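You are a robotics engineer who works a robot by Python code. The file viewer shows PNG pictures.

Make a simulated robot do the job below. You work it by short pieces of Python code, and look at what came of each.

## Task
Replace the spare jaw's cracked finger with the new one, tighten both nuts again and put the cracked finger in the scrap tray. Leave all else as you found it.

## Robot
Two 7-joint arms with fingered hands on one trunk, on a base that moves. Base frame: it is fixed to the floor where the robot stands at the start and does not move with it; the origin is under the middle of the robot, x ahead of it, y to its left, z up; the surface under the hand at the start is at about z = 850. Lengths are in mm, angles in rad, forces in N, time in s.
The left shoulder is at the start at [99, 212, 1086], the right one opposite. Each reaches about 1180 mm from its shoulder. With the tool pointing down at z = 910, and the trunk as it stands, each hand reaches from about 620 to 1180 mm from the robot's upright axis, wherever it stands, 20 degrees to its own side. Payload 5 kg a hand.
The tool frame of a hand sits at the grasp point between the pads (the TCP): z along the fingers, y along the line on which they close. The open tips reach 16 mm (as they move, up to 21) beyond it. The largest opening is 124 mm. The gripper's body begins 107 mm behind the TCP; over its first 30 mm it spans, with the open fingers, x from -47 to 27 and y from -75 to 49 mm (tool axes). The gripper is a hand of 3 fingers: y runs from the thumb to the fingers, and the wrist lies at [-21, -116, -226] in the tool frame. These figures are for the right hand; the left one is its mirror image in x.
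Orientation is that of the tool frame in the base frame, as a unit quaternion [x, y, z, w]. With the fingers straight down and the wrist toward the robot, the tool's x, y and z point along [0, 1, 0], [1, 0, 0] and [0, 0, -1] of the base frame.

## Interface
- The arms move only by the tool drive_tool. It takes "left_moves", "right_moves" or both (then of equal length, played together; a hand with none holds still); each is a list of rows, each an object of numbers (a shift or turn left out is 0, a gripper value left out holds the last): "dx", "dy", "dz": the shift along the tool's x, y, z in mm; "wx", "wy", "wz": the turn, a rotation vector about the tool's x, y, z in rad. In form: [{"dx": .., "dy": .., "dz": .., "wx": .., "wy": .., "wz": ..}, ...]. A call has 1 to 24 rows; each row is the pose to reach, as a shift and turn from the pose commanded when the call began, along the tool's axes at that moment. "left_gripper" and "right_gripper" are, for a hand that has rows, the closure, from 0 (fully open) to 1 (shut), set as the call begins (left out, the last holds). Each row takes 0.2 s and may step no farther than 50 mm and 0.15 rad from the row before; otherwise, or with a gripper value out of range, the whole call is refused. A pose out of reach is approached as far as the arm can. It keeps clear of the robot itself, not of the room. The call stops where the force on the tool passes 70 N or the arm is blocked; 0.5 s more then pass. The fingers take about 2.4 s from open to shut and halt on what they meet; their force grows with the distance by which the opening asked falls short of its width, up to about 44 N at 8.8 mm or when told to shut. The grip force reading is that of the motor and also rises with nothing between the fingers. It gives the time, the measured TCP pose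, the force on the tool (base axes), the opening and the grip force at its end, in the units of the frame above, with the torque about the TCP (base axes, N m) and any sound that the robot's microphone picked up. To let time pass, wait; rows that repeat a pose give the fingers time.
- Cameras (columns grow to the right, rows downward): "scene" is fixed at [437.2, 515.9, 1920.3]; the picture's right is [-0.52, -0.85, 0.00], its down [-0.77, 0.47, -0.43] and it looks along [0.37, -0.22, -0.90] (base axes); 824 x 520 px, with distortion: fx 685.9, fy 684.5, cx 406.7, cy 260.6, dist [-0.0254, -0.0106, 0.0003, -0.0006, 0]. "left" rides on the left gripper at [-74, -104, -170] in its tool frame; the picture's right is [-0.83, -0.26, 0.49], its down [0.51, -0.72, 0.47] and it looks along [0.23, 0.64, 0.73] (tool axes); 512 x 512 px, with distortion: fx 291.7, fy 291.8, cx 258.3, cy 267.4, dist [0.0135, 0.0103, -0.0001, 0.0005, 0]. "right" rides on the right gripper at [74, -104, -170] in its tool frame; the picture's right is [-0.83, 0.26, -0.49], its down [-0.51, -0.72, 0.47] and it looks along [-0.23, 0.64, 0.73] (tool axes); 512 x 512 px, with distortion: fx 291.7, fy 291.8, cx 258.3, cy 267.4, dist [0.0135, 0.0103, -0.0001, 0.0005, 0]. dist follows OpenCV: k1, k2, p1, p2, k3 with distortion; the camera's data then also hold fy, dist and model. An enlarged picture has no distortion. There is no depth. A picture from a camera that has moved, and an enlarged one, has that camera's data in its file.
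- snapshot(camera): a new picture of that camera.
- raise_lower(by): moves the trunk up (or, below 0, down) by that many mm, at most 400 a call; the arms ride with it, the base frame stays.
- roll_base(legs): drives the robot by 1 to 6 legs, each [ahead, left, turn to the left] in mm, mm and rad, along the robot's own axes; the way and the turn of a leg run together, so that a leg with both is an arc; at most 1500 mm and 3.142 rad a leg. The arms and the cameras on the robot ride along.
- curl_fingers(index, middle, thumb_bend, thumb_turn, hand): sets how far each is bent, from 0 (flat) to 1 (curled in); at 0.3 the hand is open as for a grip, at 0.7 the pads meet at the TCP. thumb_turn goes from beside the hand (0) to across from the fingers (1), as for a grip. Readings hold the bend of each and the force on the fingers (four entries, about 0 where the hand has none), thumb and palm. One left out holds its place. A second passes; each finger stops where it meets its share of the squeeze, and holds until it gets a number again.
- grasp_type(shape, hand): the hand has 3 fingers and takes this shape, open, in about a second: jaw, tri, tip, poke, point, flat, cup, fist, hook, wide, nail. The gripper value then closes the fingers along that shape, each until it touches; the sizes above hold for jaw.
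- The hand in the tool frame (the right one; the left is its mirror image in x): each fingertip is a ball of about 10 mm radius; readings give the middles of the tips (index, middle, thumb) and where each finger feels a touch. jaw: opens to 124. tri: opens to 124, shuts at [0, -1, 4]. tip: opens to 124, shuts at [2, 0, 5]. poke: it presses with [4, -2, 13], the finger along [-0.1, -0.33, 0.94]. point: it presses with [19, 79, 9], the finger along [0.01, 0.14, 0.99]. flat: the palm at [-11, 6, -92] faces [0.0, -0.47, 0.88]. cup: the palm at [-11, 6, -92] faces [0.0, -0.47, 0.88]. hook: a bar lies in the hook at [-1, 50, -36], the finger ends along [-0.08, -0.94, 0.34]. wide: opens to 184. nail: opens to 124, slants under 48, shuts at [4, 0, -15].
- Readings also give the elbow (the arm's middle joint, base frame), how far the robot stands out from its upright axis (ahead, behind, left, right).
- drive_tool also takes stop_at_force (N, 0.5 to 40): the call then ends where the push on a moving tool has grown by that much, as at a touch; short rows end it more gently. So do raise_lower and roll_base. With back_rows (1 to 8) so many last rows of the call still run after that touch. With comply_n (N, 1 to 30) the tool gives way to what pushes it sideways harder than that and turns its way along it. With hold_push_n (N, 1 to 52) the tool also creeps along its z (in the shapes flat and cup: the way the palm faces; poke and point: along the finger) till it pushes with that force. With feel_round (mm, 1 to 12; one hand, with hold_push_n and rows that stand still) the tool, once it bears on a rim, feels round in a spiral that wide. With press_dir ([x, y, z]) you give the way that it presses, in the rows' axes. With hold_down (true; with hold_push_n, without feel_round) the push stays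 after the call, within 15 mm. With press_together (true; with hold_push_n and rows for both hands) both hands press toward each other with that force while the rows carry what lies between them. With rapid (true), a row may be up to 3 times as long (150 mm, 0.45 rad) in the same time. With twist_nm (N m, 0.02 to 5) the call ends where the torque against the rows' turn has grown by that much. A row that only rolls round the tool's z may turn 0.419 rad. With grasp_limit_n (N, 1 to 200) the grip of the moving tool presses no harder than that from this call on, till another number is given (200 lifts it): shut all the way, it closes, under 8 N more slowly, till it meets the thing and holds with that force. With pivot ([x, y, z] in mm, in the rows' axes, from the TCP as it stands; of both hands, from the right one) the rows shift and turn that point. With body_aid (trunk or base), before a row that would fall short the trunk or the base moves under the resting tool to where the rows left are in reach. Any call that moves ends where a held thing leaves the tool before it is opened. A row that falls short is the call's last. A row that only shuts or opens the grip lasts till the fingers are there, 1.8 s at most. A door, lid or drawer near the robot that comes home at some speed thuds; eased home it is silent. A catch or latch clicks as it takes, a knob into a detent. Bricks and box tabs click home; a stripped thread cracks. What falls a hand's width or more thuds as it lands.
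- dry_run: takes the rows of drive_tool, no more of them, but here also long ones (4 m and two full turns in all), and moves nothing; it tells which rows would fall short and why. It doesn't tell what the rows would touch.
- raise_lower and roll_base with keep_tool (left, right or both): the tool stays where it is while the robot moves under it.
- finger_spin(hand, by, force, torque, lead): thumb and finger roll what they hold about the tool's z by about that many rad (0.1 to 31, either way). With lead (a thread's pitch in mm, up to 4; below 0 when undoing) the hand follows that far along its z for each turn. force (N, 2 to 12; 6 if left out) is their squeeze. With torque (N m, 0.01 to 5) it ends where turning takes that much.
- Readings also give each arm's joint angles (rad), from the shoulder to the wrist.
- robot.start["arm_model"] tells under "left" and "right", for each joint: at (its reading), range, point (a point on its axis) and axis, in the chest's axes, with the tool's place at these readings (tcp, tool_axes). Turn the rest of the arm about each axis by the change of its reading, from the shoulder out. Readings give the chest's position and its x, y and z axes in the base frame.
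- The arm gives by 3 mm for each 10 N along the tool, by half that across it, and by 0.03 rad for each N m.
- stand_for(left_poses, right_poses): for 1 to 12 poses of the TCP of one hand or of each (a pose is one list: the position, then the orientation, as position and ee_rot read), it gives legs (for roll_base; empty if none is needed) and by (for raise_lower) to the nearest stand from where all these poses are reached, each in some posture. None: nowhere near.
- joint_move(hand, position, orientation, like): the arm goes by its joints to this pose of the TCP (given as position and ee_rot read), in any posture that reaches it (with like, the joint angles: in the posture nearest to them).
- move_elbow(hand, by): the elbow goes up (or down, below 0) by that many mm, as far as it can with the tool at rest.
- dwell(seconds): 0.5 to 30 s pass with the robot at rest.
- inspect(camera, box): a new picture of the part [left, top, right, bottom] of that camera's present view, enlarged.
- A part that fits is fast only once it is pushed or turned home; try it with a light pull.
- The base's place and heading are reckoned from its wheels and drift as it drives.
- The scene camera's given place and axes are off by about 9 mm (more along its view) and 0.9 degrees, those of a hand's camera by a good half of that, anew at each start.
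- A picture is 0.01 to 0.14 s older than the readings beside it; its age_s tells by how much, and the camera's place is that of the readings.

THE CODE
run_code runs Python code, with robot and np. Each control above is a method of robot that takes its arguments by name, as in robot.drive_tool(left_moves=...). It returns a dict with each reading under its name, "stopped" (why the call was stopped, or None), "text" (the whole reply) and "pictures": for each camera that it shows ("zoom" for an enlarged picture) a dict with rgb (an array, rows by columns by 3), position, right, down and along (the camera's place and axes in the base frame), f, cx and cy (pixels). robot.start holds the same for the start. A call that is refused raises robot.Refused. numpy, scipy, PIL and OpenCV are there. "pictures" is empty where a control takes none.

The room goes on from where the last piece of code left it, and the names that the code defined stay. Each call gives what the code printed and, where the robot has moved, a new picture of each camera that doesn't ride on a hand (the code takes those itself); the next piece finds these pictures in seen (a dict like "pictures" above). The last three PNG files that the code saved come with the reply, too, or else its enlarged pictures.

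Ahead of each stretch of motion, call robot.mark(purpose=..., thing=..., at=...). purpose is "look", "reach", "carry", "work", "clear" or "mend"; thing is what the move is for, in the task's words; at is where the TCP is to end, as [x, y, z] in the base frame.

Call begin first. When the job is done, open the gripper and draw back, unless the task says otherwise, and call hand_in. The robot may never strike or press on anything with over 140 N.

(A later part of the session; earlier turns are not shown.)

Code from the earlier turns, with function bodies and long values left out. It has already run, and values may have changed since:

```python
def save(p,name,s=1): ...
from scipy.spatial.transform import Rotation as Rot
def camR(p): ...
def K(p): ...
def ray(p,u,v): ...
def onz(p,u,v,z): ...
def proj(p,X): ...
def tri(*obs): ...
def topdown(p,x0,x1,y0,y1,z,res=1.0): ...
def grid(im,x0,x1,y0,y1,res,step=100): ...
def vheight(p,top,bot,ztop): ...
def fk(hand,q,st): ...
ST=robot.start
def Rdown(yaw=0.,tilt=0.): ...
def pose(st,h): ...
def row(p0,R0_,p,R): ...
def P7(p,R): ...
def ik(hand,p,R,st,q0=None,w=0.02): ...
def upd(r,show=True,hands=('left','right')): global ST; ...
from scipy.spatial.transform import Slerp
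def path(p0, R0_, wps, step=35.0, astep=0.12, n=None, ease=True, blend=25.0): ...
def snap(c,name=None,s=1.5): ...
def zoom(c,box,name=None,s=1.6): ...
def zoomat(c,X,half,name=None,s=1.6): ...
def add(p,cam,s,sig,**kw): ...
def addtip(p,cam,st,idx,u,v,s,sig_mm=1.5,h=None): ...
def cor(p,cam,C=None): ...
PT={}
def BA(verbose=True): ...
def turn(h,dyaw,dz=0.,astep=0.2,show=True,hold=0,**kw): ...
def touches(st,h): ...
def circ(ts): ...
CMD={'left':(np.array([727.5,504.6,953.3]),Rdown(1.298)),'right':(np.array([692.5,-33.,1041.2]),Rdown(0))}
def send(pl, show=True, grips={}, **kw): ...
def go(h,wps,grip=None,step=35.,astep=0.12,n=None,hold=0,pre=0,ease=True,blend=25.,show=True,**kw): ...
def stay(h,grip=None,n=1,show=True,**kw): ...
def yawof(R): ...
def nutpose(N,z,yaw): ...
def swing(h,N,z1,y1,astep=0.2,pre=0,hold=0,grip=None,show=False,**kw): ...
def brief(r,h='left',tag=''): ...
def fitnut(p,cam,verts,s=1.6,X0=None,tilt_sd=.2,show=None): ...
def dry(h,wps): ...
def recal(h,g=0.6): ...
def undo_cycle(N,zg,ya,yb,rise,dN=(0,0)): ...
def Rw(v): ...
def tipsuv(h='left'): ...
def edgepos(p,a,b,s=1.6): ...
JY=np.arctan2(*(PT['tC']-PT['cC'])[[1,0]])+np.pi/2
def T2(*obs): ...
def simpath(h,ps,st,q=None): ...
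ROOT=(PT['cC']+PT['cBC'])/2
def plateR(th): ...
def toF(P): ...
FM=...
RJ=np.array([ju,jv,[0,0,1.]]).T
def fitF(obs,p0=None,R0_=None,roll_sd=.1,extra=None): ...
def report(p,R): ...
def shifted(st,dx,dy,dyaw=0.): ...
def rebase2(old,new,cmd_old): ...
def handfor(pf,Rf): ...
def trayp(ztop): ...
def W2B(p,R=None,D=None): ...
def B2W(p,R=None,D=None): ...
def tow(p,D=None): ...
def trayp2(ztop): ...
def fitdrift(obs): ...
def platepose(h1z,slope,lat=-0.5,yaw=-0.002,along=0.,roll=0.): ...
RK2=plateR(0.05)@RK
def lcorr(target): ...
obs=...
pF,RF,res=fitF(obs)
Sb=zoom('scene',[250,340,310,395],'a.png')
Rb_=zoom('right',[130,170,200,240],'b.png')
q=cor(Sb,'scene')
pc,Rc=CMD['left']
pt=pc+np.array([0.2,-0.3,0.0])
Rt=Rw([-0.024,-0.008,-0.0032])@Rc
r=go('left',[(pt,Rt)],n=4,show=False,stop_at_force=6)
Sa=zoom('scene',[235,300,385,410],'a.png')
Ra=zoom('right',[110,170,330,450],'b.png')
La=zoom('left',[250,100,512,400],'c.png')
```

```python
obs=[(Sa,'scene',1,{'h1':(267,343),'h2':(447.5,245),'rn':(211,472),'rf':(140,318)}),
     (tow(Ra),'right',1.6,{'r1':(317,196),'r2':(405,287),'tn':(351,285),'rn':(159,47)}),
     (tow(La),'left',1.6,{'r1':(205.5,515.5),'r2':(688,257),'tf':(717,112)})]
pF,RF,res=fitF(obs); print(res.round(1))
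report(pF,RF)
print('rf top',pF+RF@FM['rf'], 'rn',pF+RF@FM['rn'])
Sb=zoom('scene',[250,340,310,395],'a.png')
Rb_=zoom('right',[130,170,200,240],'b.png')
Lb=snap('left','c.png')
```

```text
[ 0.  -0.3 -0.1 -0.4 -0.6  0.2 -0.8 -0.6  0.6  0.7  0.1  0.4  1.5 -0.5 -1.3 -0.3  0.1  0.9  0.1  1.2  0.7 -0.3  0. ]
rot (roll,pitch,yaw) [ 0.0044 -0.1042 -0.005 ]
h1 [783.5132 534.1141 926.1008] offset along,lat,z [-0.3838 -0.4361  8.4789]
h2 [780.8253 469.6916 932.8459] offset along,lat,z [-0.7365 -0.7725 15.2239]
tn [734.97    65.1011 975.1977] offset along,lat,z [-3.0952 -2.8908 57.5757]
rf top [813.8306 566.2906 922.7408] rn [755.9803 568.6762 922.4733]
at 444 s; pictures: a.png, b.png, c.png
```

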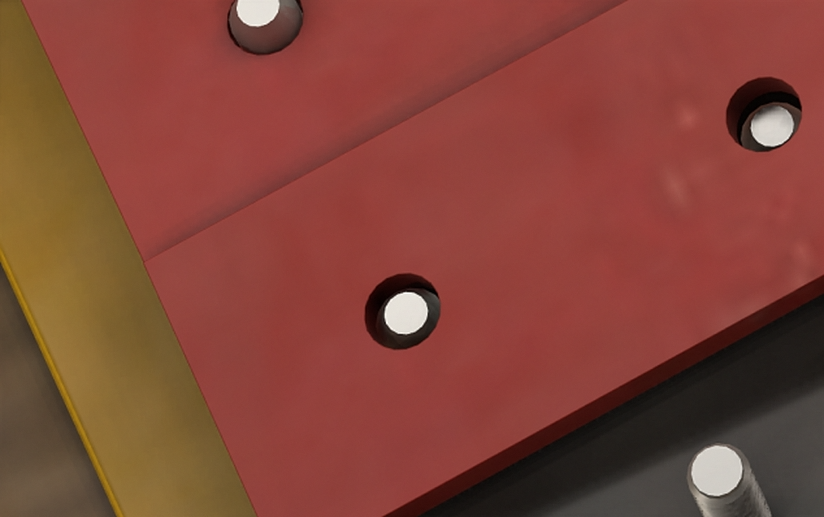

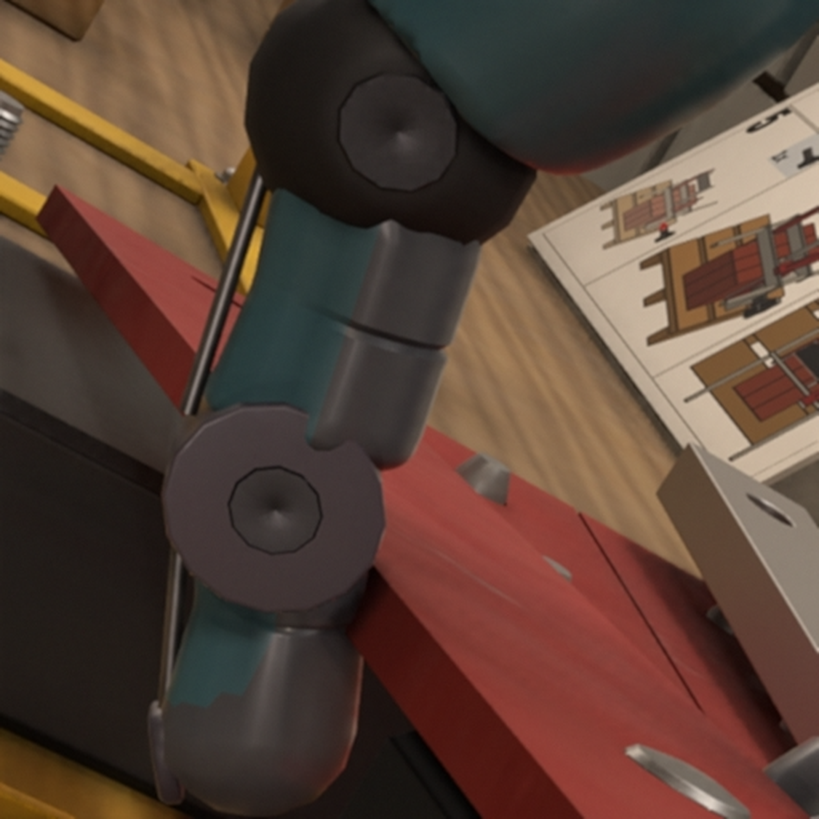

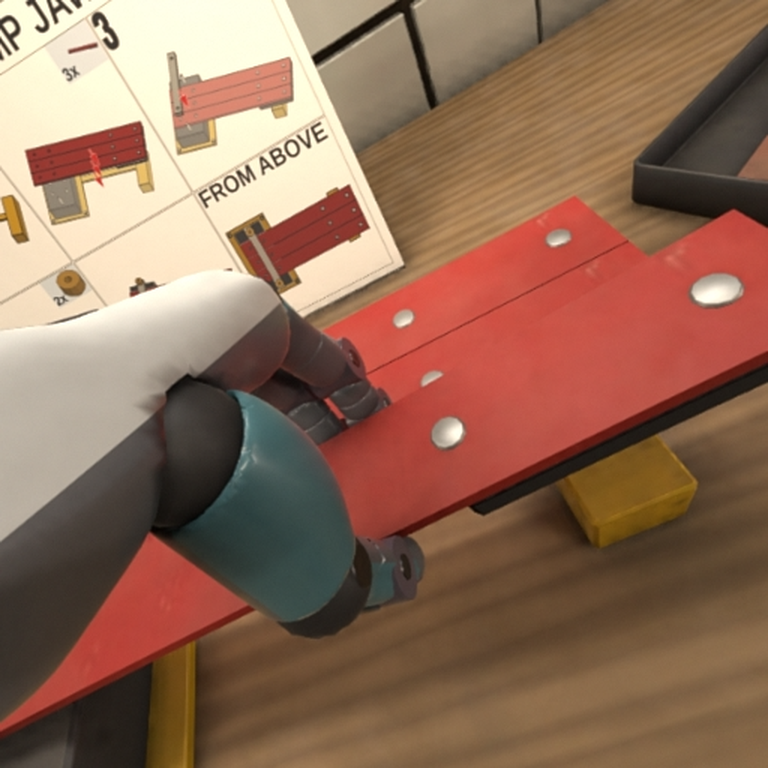

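```python
edge=pF+RF@np.array([506.76,0,-22.6]); print('edge',edge)
print(ST['right_fingertips'],CMD['right'][0],pose(ST,'right')[0])
p1,R1=W2B(np.array([777.5,84,963.5]),RK2)
p2,_=W2B(np.array([777.5,100,963.5]),RK2)
robot.mark(purpose='reach',thing='new finger',at=[float(v) for v in p2])
r=go('right',[(p1,R1)],step=22,show=False)
brief(r,'right')
r=go('right',[(p2,R1)],n=6,ease=False,show=False,stop_at_force=2.5)
brief(r,'right'); brief(r,'left')
print(ST.get('right_touch'),ST['right_finger forces'])
Sa=zoom('scene',[235,300,385,410],'a.png')
Ra=zoom('right',[180,230,400,450],'b.png')
La=snap('left','c.png')
```

```text
edge [763.9021  61.5581 952.8539]
[[8.1, 44.1, 5.3], [-16.1, 44.0, 5.6], [-0.3, -45.7, 3.5]] [770.207    7.5389 971.    ] [774.9   4.2 970.5]
 t 445.7 stop None p [778.8  87.6 962.9] yaw 1.17 F [-0.1, -0.6, 0.4] T [0.0, 0.0, 0.01] w 68.4 g 0.0 ctr None j6 -0.075 []
 t 447.3 stop None p [779.9 103.6 963.1] yaw 1.17 F [0.2, -0.5, 0.3] T [0.01, 0.0, -0.01] w 68.4 g 0.1 ctr None j6 -0.042 []
 t 447.3 stop None p [766.6 249.4 936.6] yaw -0.02 F [0.1, 0.6, -19.4] T [0.04, 0.07, 0.01] w 34.6 g 28.5 ctr (array([770.9128, 248.6069]), array([-0.6999,  4.3289])) j6 -1.295 []
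None [0.0, 0.0, 0.0, 0.0, 0.1, 0.0]
at 447 s; pictures: scene, a.png, b.png, c.png
```

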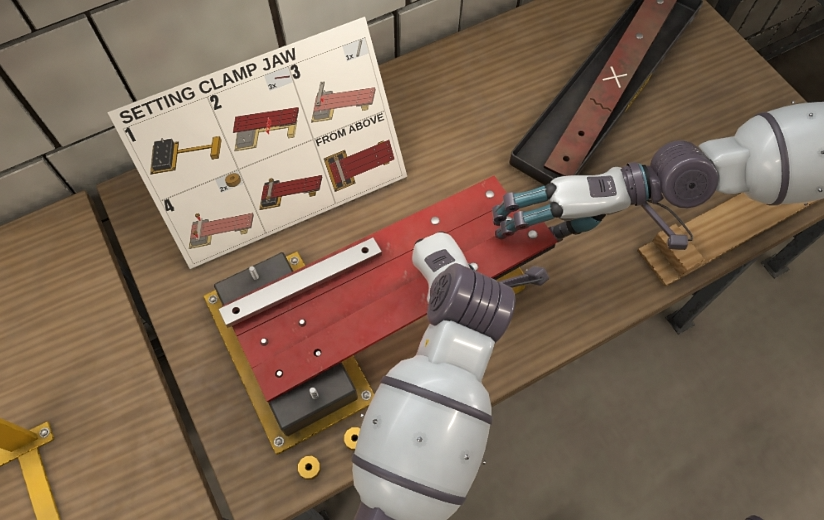

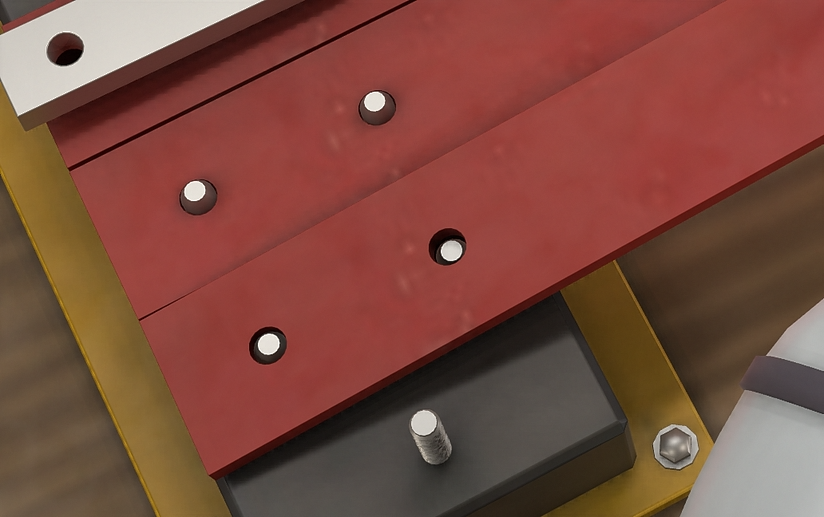

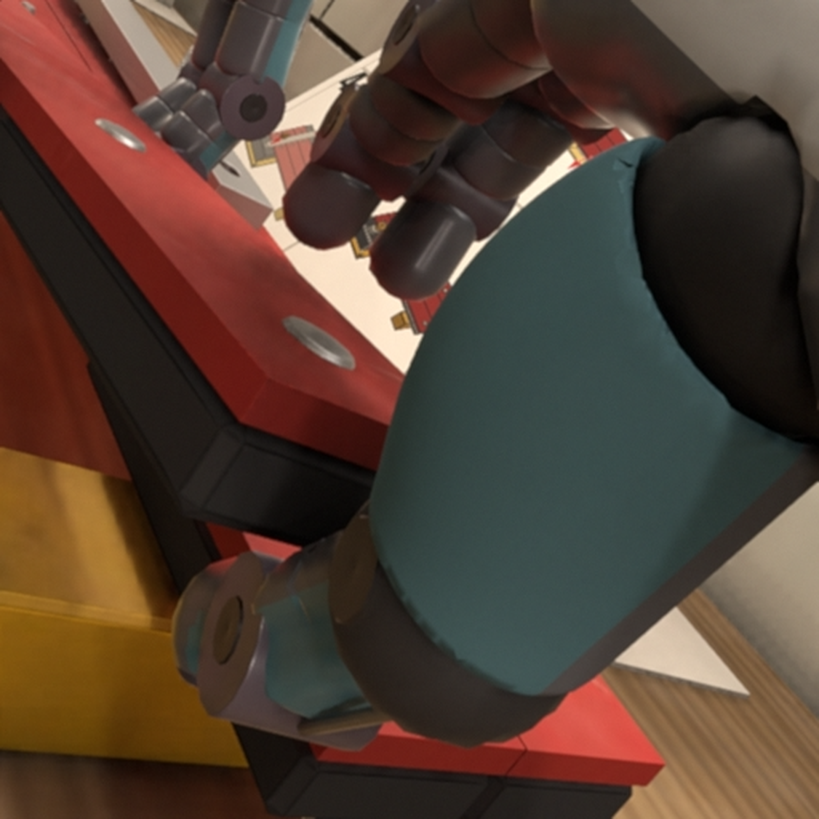

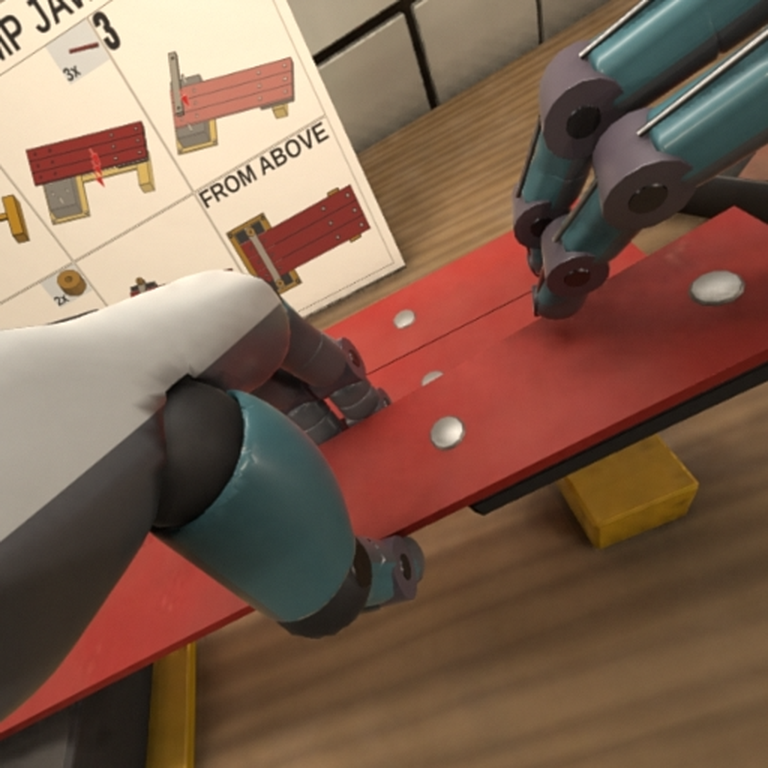

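```python
pc,Rc=CMD['right']
pt=pc+np.array([-1.0,0,9.0])
robot.mark(purpose='carry',thing='new finger',at=[float(v) for v in pt])
r=go('right',[(pt,Rc)],n=6,ease=False,show=False,stop_at_force=6)
brief(r,'right'); brief(r,'left')
print(ST.get('right_touch'),ST['right_finger forces'])
Sa=zoom('scene',[235,300,385,410],'a.png')
Ra=zoom('right',[180,230,400,450],'b.png')
La=snap('left','c.png')
```

```text
t 449.0 stop None p [779.6 104.  969.2] yaw 1.17 F [0.5, -0.5, -1.9] T [0.05, -0.02, 0.03] w 69.3 g 0.0 ctr None j6 -0.045 []
 t 449.0 stop None p [766.8 246.2 939.6] yaw -0.02 F [-0.7, 1.8, -17.8] T [0.03, 0.02, 0.0] w 34.6 g 28.0 ctr (array([771.0788, 243.6487]), array([-2.4732,  4.3293])) j6 -1.295 []
[None, None, [2.2, -41.5, -12.9]] [0.0, 0.0, 0.1, 0.0, 1.2, 0.0]
at 449 s; pictures: scene, a.png, b.png, c.png
```

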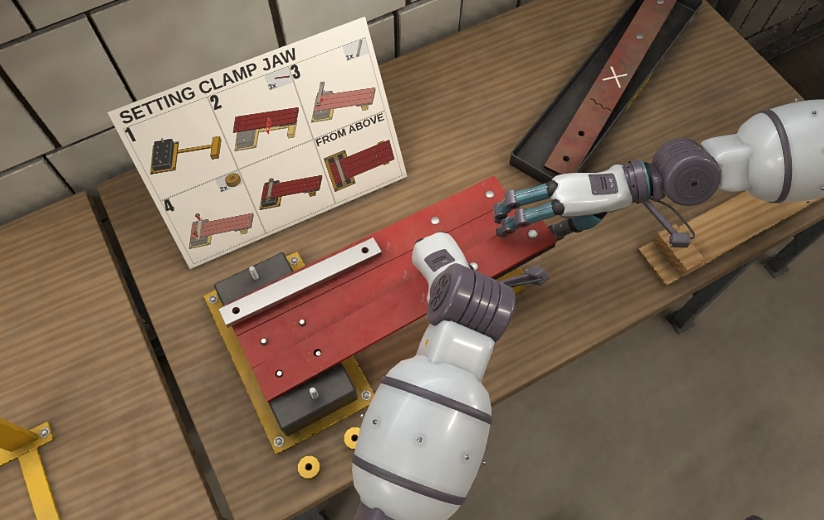

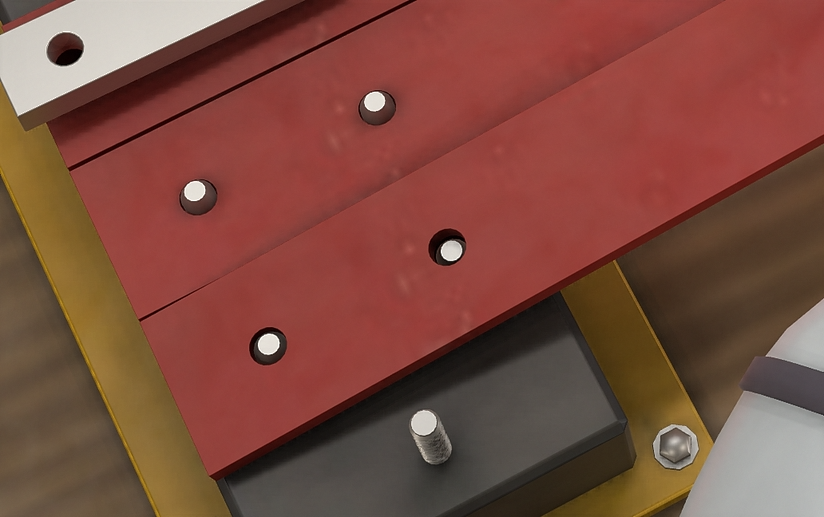

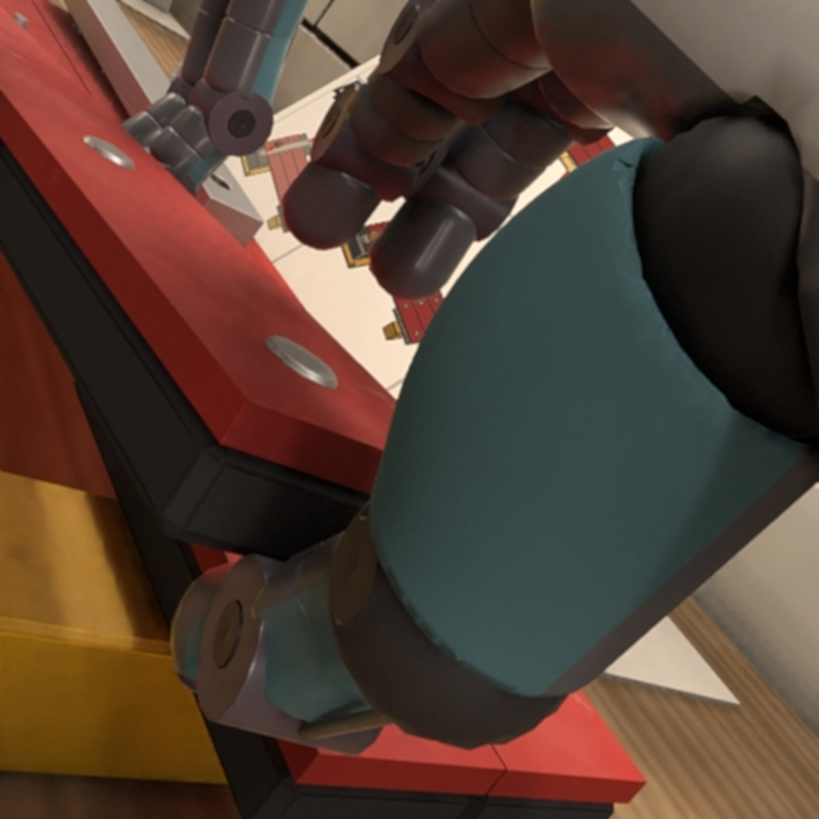

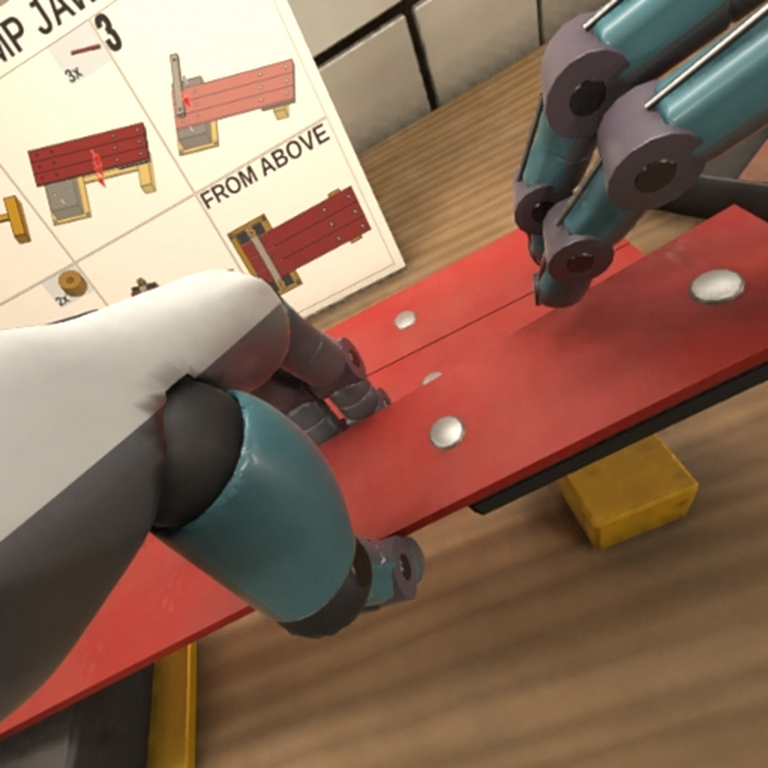

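```python
pc,Rc=CMD['right']
pt=pc+np.array([0,3.0,5.0])
robot.mark(purpose='carry',thing='new finger',at=[float(v) for v in pt])
r=go('right',[(pt,Rc)],n=4,ease=False,show=False,stop_at_force=8)
brief(r,'right'); brief(r,'left')
print(ST.get('right_touch'),ST['right_finger forces'],ST['right_fingertips'],CMD['right'][0])
Sa=zoom('scene',[235,300,385,410],'a.png')
Ra=zoom('right',[180,230,400,450],'b.png')
```

```text
t 450.2 stop None p [779.7 106.9 974.6] yaw 1.17 F [0.6, -3.3, -4.0] T [0.08, -0.11, 0.07] w 69.7 g 0.1 ctr None j6 -0.044 []
 t 450.2 stop None p [766.7 247.4 940.7] yaw -0.02 F [-0.9, 2.3, -11.9] T [-0.06, -0.04, 0.01] w 34.6 g 28.4 ctr (array([770.4868, 247.8831]), array([0.5743, 3.7777])) j6 -1.295 []
[None, None, [1.9, -43.2, -12.2]] [0.0, 0.0, 0.0, 0.1, 5.5, 0.0] [[8.1, 44.1, 5.3], [-16.1, 44.0, 5.6], [-1.1, -47.1, 2.9]] [775.1929 109.1113 977.5   ]
at 450 s; pictures: scene, a.png, b.png
```

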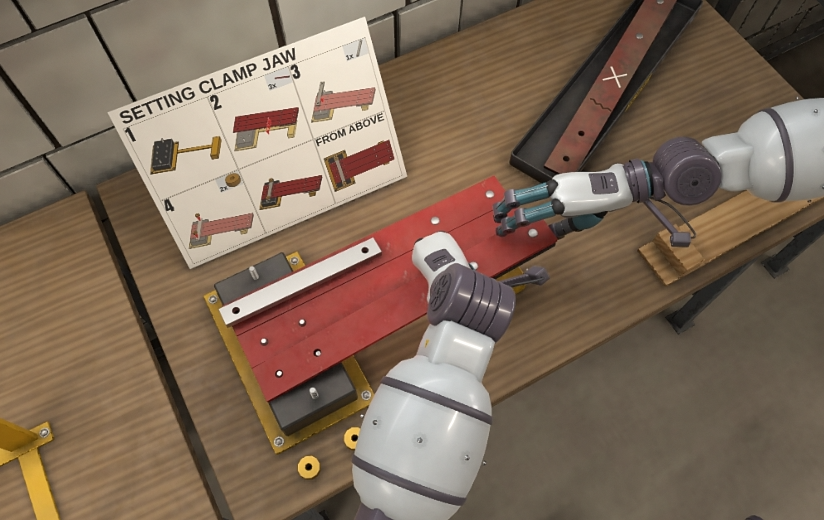

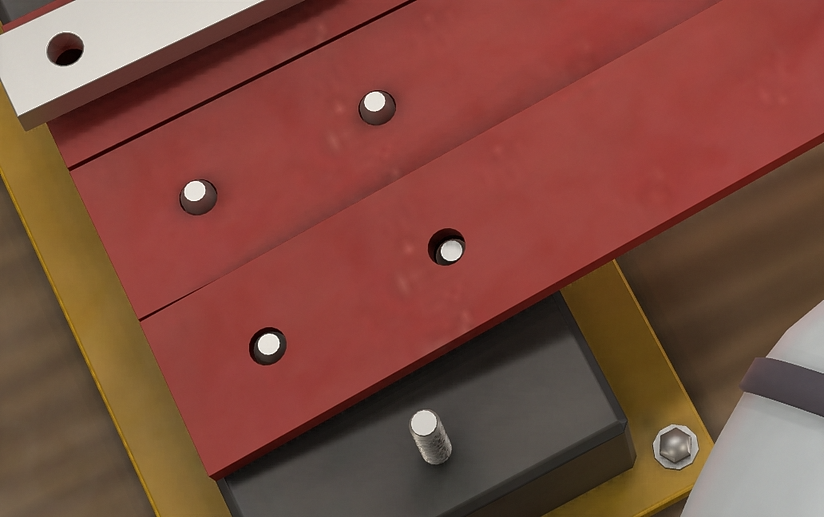

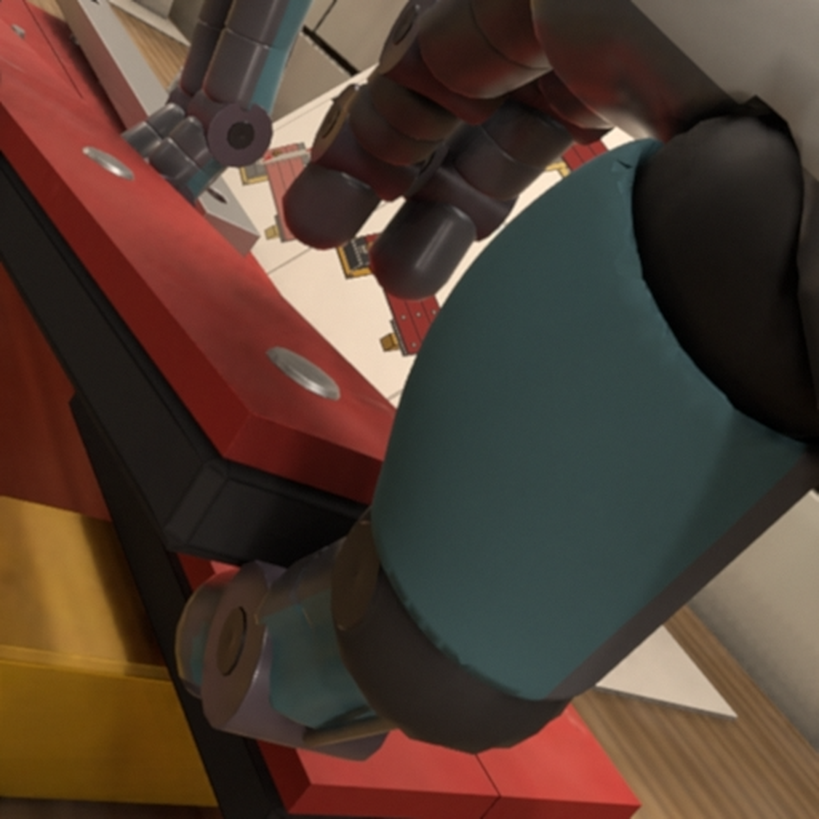

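```python
robot.mark(purpose='clear',thing='new finger',at=[767,250,1010])
r=stay('left',0.40,n=2,show=False)
brief(r,'right'); brief(r,'left')
print(ST.get('right_touch'),ST['right_finger forces'],ST['right_fingertips'],ST['left_fingertips'],ST.get('left_touch'))
Sa=zoom('scene',[235,300,385,410],'a.png')
Ra=zoom('right',[180,230,400,450],'b.png')
La=snap('left','c.png')
```

```text
t 453.7 stop None p [777.7 105.4 972.4] yaw 1.17 F [-1.3, -4.9, -11.7] T [0.38, -0.17, 0.07] w 69.1 g 0.0 ctr None j6 -0.04 []
 t 453.7 stop None p [768.  248.5 941.1] yaw -0.02 F [-0.2, 0.5, -0.3] T [0.02, -0.03, 0.04] w 73.6 g 0.1 ctr None j6 -1.299 []
[None, None, [2.3, -41.5, -12.5]] [0.0, 0.0, 0.0, 0.0, 12.7, 0.0] [[8.1, 44.1, 5.3], [-16.1, 44.0, 5.6], [0.2, -46.4, 2.4]] [[-12.2, 47.3, 4.5], [11.6, 46.7, 5.0], [-0.2, -47.8, 2.9]] None
at 454 s; pictures: scene, a.png, b.png, c.png
```

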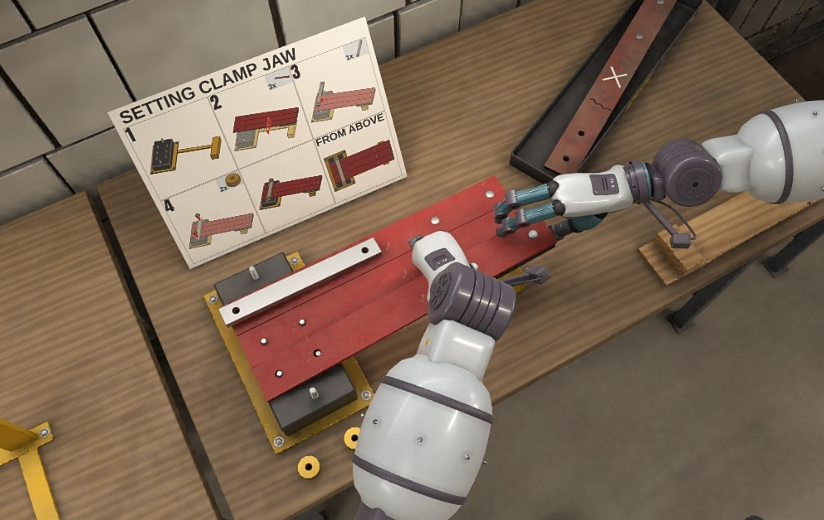

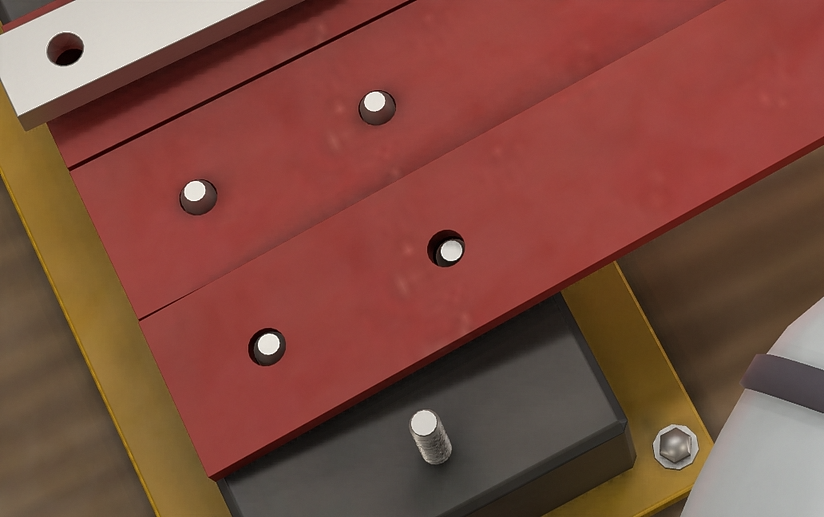

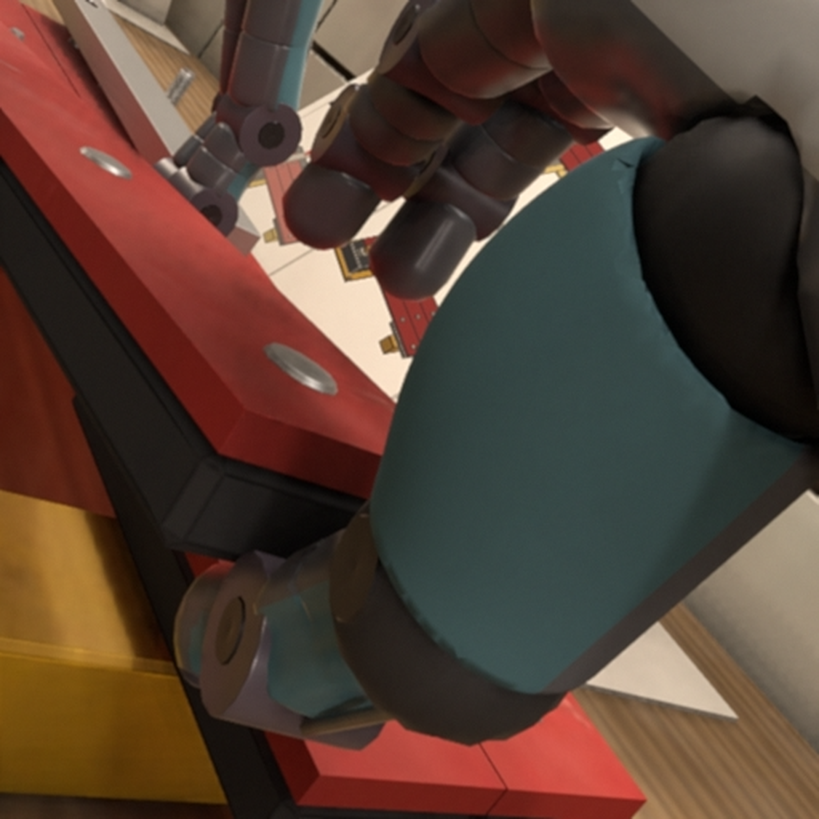

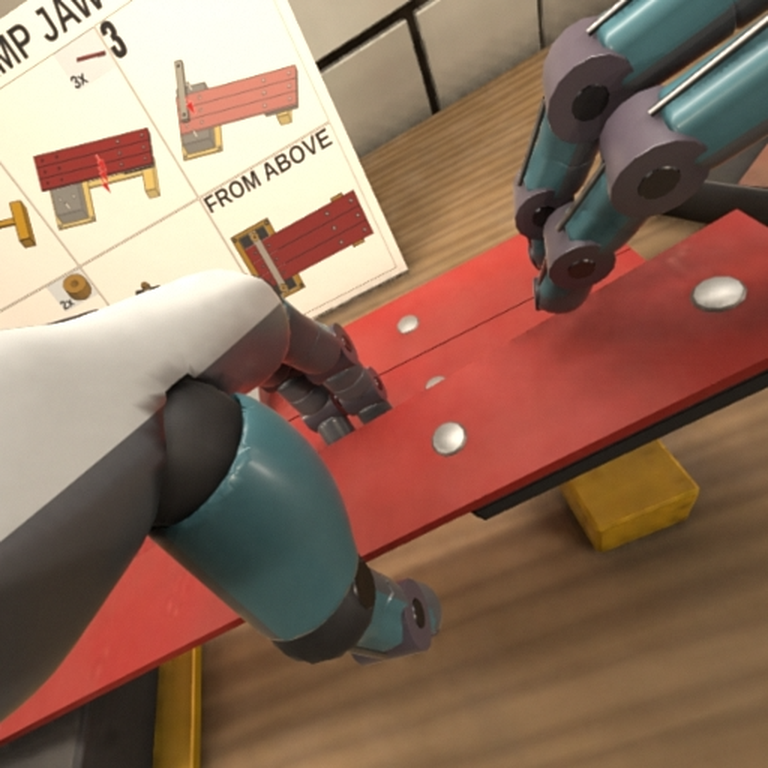

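```python
pl,Rl=CMD['left']; pr,Rr=CMD['right']
tl=pl+np.array([0,4,78]); tr=pr+np.array([0,-0.5,-33])
n=8
tt=(1-np.cos(np.linspace(0,np.pi,n+1)[1:]))/2
Rl1=W2B(np.zeros(3),Rdown(JY))[1]
sl=Slerp([0,1],Rot.from_matrix([Rl,Rl1]))
psL=[(pl+(tl-pl)*t,sl(max(0,(t-0.4)/0.6)).as_matrix()) for t in tt]
psR=[(pr+(tr-pr)*t,Rr) for t in tt]
robot.mark(purpose='carry',thing='new finger',at=[float(v) for v in tr])
r=send({'left':psL,'right':psR},show=False)
brief(r,'right'); brief(r,'left')
print(ST.get('right_touch'),ST['right_finger forces'],ST['right_elbow'])
Sa=zoom('scene',[235,160,575,410],'a.png')
Ra=zoom('right',[130,200,400,470],'b.png')
La=snap('left','c.png')
```

```text
t 455.8 stop None p [778.7 102.8 940.8] yaw 1.17 F [-0.1, -8.4, -12.9] T [0.33, -0.2, 0.14] w 69.7 g 0.1 ctr None j6 -0.035 []
 t 455.8 stop None p [ 766.4  250.  1015.4] yaw -0.03 F [-0.1, -0.5, 0.3] T [-0.04, -0.02, 0.02] w 73.6 g 0.1 ctr None j6 -1.471 []
[None, None, [1.7, -42.9, -12.9]] [0.0, 0.0, 0.1, 0.1, 14.9, 0.0] [482.9, -490.5, 1135.7]
at 456 s; pictures: scene, a.png, b.png, c.png
```

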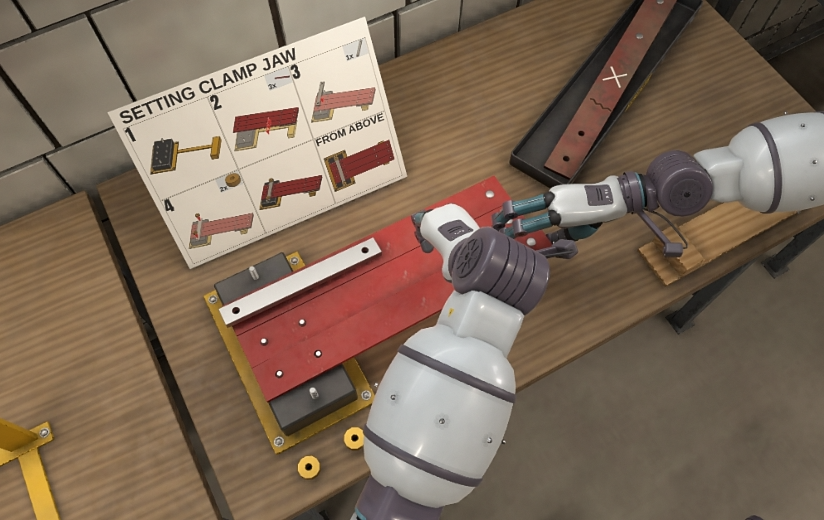

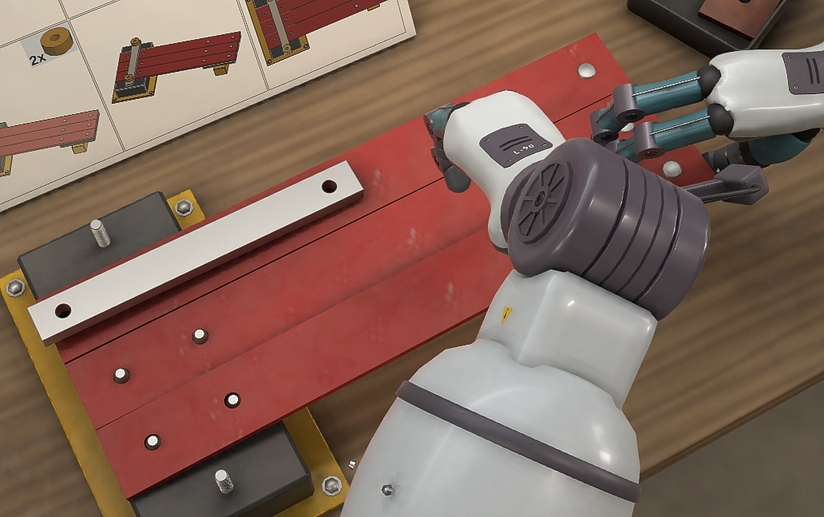

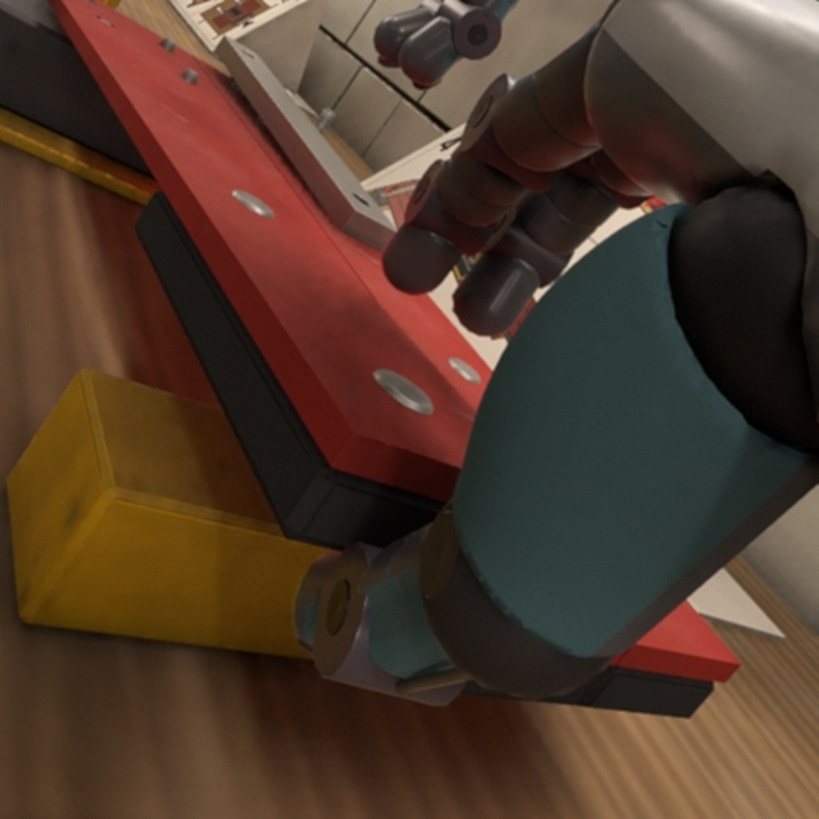

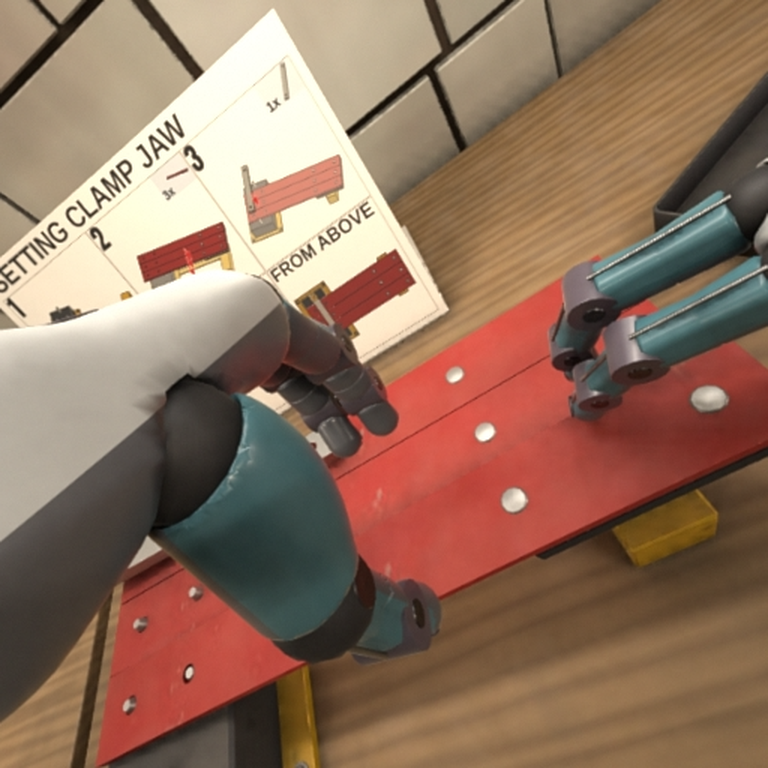

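```python
D1=fitdrift([(La,'left',1.5,{'rA1':(455,375),'rB1':(485,432),'pB1':(140,624),'pB2':(195,593),'pC1':(129,704.5),'pC2':(188,673)}),(Ra,'right',1.6,{'rA1':(464,370),'pB1':(167,41),'pB2':(189,71)})])
obs=[(Sa,'scene',1,{'h1':(152,442),'h2':(233,400),'r2':(672,169)}),
     (tow(Ra,D1),'right',1.6,{'r1':(253,204),'r2':(404,391),'tn':(354,434)}),
     (tow(La,D1),'left',1.5,{'r1':(514,500),'r2':(709,399)})]
pF,RF,res=fitF(obs); print(res.round(1))
report(pF,RF)
```

```text
drift [-2.4508  4.5581 -1.0356  7.4904] res [-0.2  0.2  0.3  0.5 -1.8  0.1 -1.2 -0.4 -0.1  0.7  2.9 -0.  -0.6  0.7  1.  -0.5  1.   0.3 -0.7]
[ 0.6 -0.1 -0.4 -0.   0.   0.2 -0.1 -0.3 -0.3  0.1 -0.1 -0.1  0.3 -0.2 -0.3 -0.3  0. ]
rot (roll,pitch,yaw) [ 0.0163 -0.0578 -0.0062]
h1 [783.5495 534.2568 921.4938] offset along,lat,z [-0.5278 -0.4051  3.8718]
h2 [780.759  469.5947 925.2361] offset along,lat,z [-0.6373 -0.8353  7.6141]
tn [734.2623  63.5226 948.3305] offset along,lat,z [-1.492  -3.5405 30.7085]
at 456 s; pictures: none, as the robot has not moved
```

```python
pr,Rr=CMD['right']
tr=pr+np.array([1.8,-1.0,-40])
robot.mark(purpose='carry',thing='new finger',at=[float(v) for v in tr])
r=go('right',[(tr,Rr)],n=11,show=False)
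brief(r,'right')
print(ST.get('right_touch'),ST['right_finger forces'],ST['right_elbow'],r['text'][-300:])
Sa=zoom('scene',[235,160,575,410],'a.png')
Ra=zoom('right',[130,200,400,470],'b.png')
La=snap('left','c.png')
```

```text
t 458.5 stop None p [779.8 103.9 905.2] yaw 1.17 F [-1.3, -8.2, -3.7] T [0.05, -0.05, 0.08] w 66.6 g 0.0 ctr None j6 -0.038 []
[None, None, [2.0, -39.4, -14.7]] [0.0, 0.1, 0.1, 0.0, 7.4, 0.1] [484.8, -487.3, 1105.3] 98, -2.967]
trunk travel left (down, up): [-301.0, 263.0]
robot x, y, heading: [-1.0, 5.6, -0.0]
stands out: [852.0, 293.0, 685.0, 579.0]
chest position: [79.4, 1.4, 1123.7]
chest axes: [[0.8201, 0.0018, -0.5722], [-0.0018, 1.0, 0.0007], [0.5722, 0.0004, 0.8201]]
stops so far: 1, the hardest at 77 N
at 458 s; pictures: scene, a.png, b.png, c.png
```

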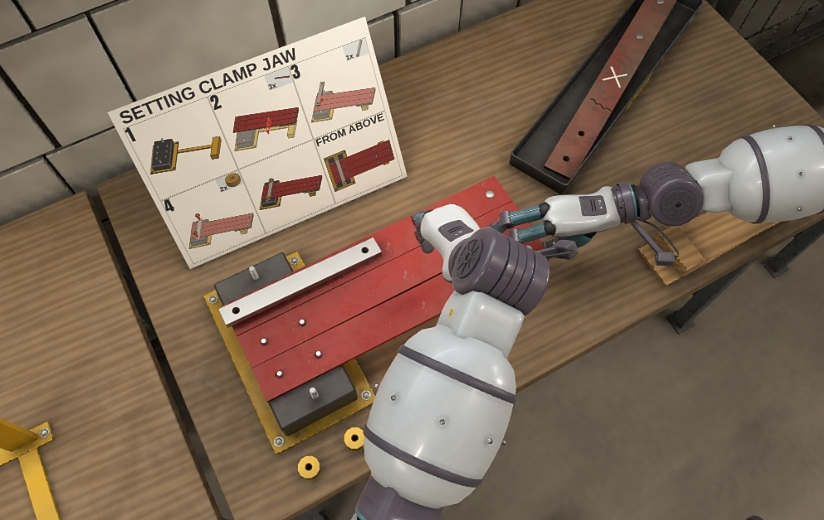

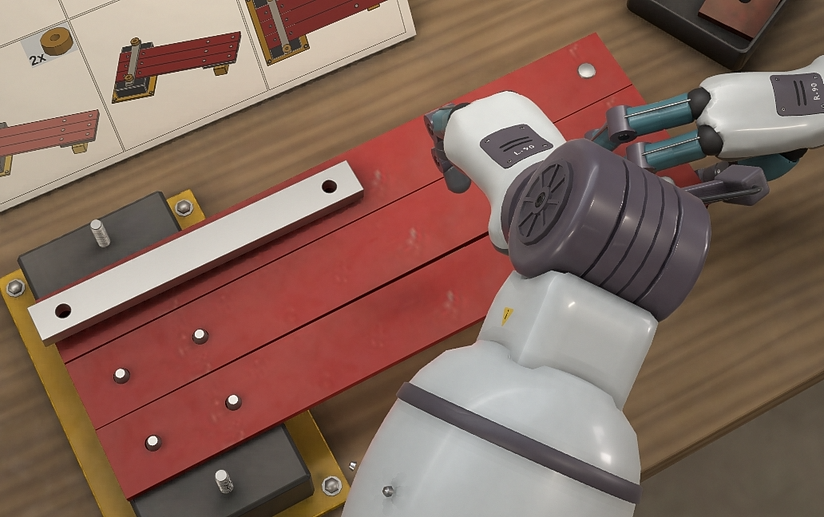

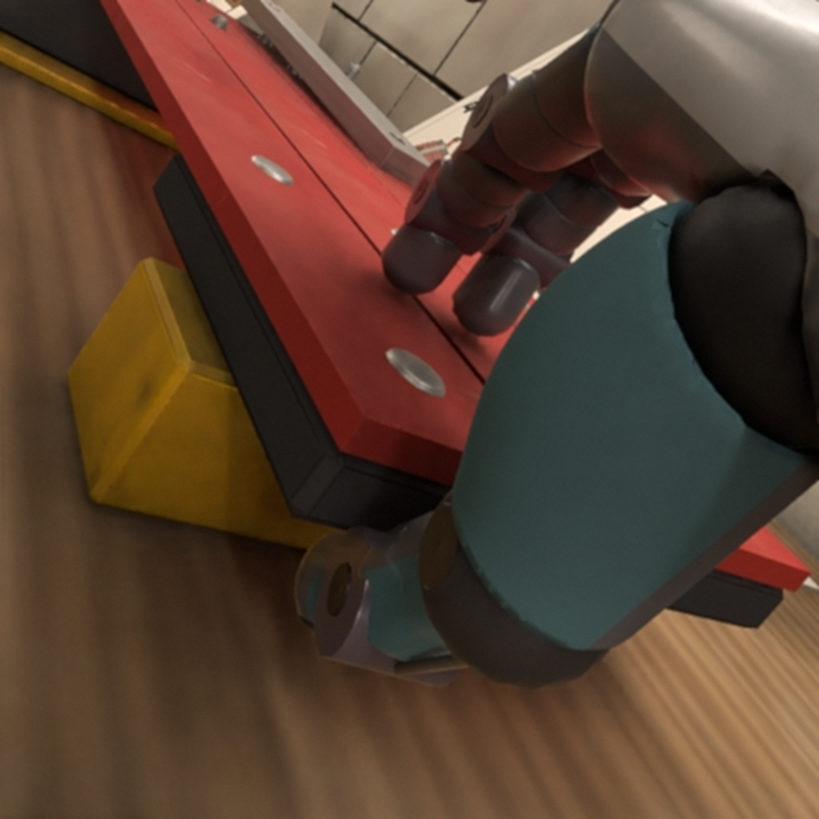

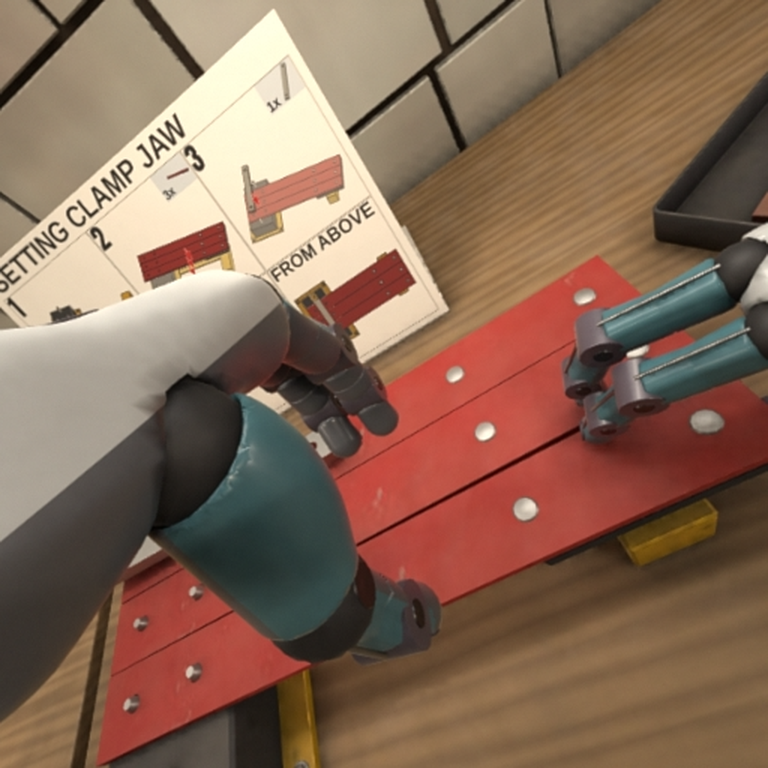

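```python
D1=fitdrift([(La,'left',1.5,{'rA1':(455,374),'rB1':(485,431),'rA2':(585,296.5),'pB1':(140,623),'pB2':(195,592.5),'pC1':(130,703),'pC2':(193,671)})])
q=cor(tow(La,D1),'left')
for k,uv in {'rA1':(455,374),'rB1':(485,431),'rC1':(526,509),'rC2':(707,421)}.items():
    X=onz(q,uv[0]/1.5,uv[1]/1.5,917.5); print(k,X,RJ.T@(X-PT[k]))
Lb=zoom('left',[200,200,512,440],'c.png')
Sb=zoom('scene',[235,300,385,410],'a.png')
```

```text
drift [-1.0453  5.5871 -1.0108  7.1215] res [ 0.4  0.2  0.8  0.4 -0.7 -0.3 -0.3 -0.2  0.  -1.2  0.4  0.5 -0.6  0.4 -0.7]
rA1 [889.846 192.183 917.5  ] [-0.0508 -0.7683  0.025 ]
rB1 [831.2968 194.2895 917.5   ] [-0.335  -0.1408  0.0363]
rC1 [769.4932 196.5997 917.5   ] [-0.8466 -2.7481 -0.0017]
rC2 [765.1827  88.6377 917.5   ] [-0.6329 -3.5375  0.0508]
at 458 s; pictures: c.png, a.png
```

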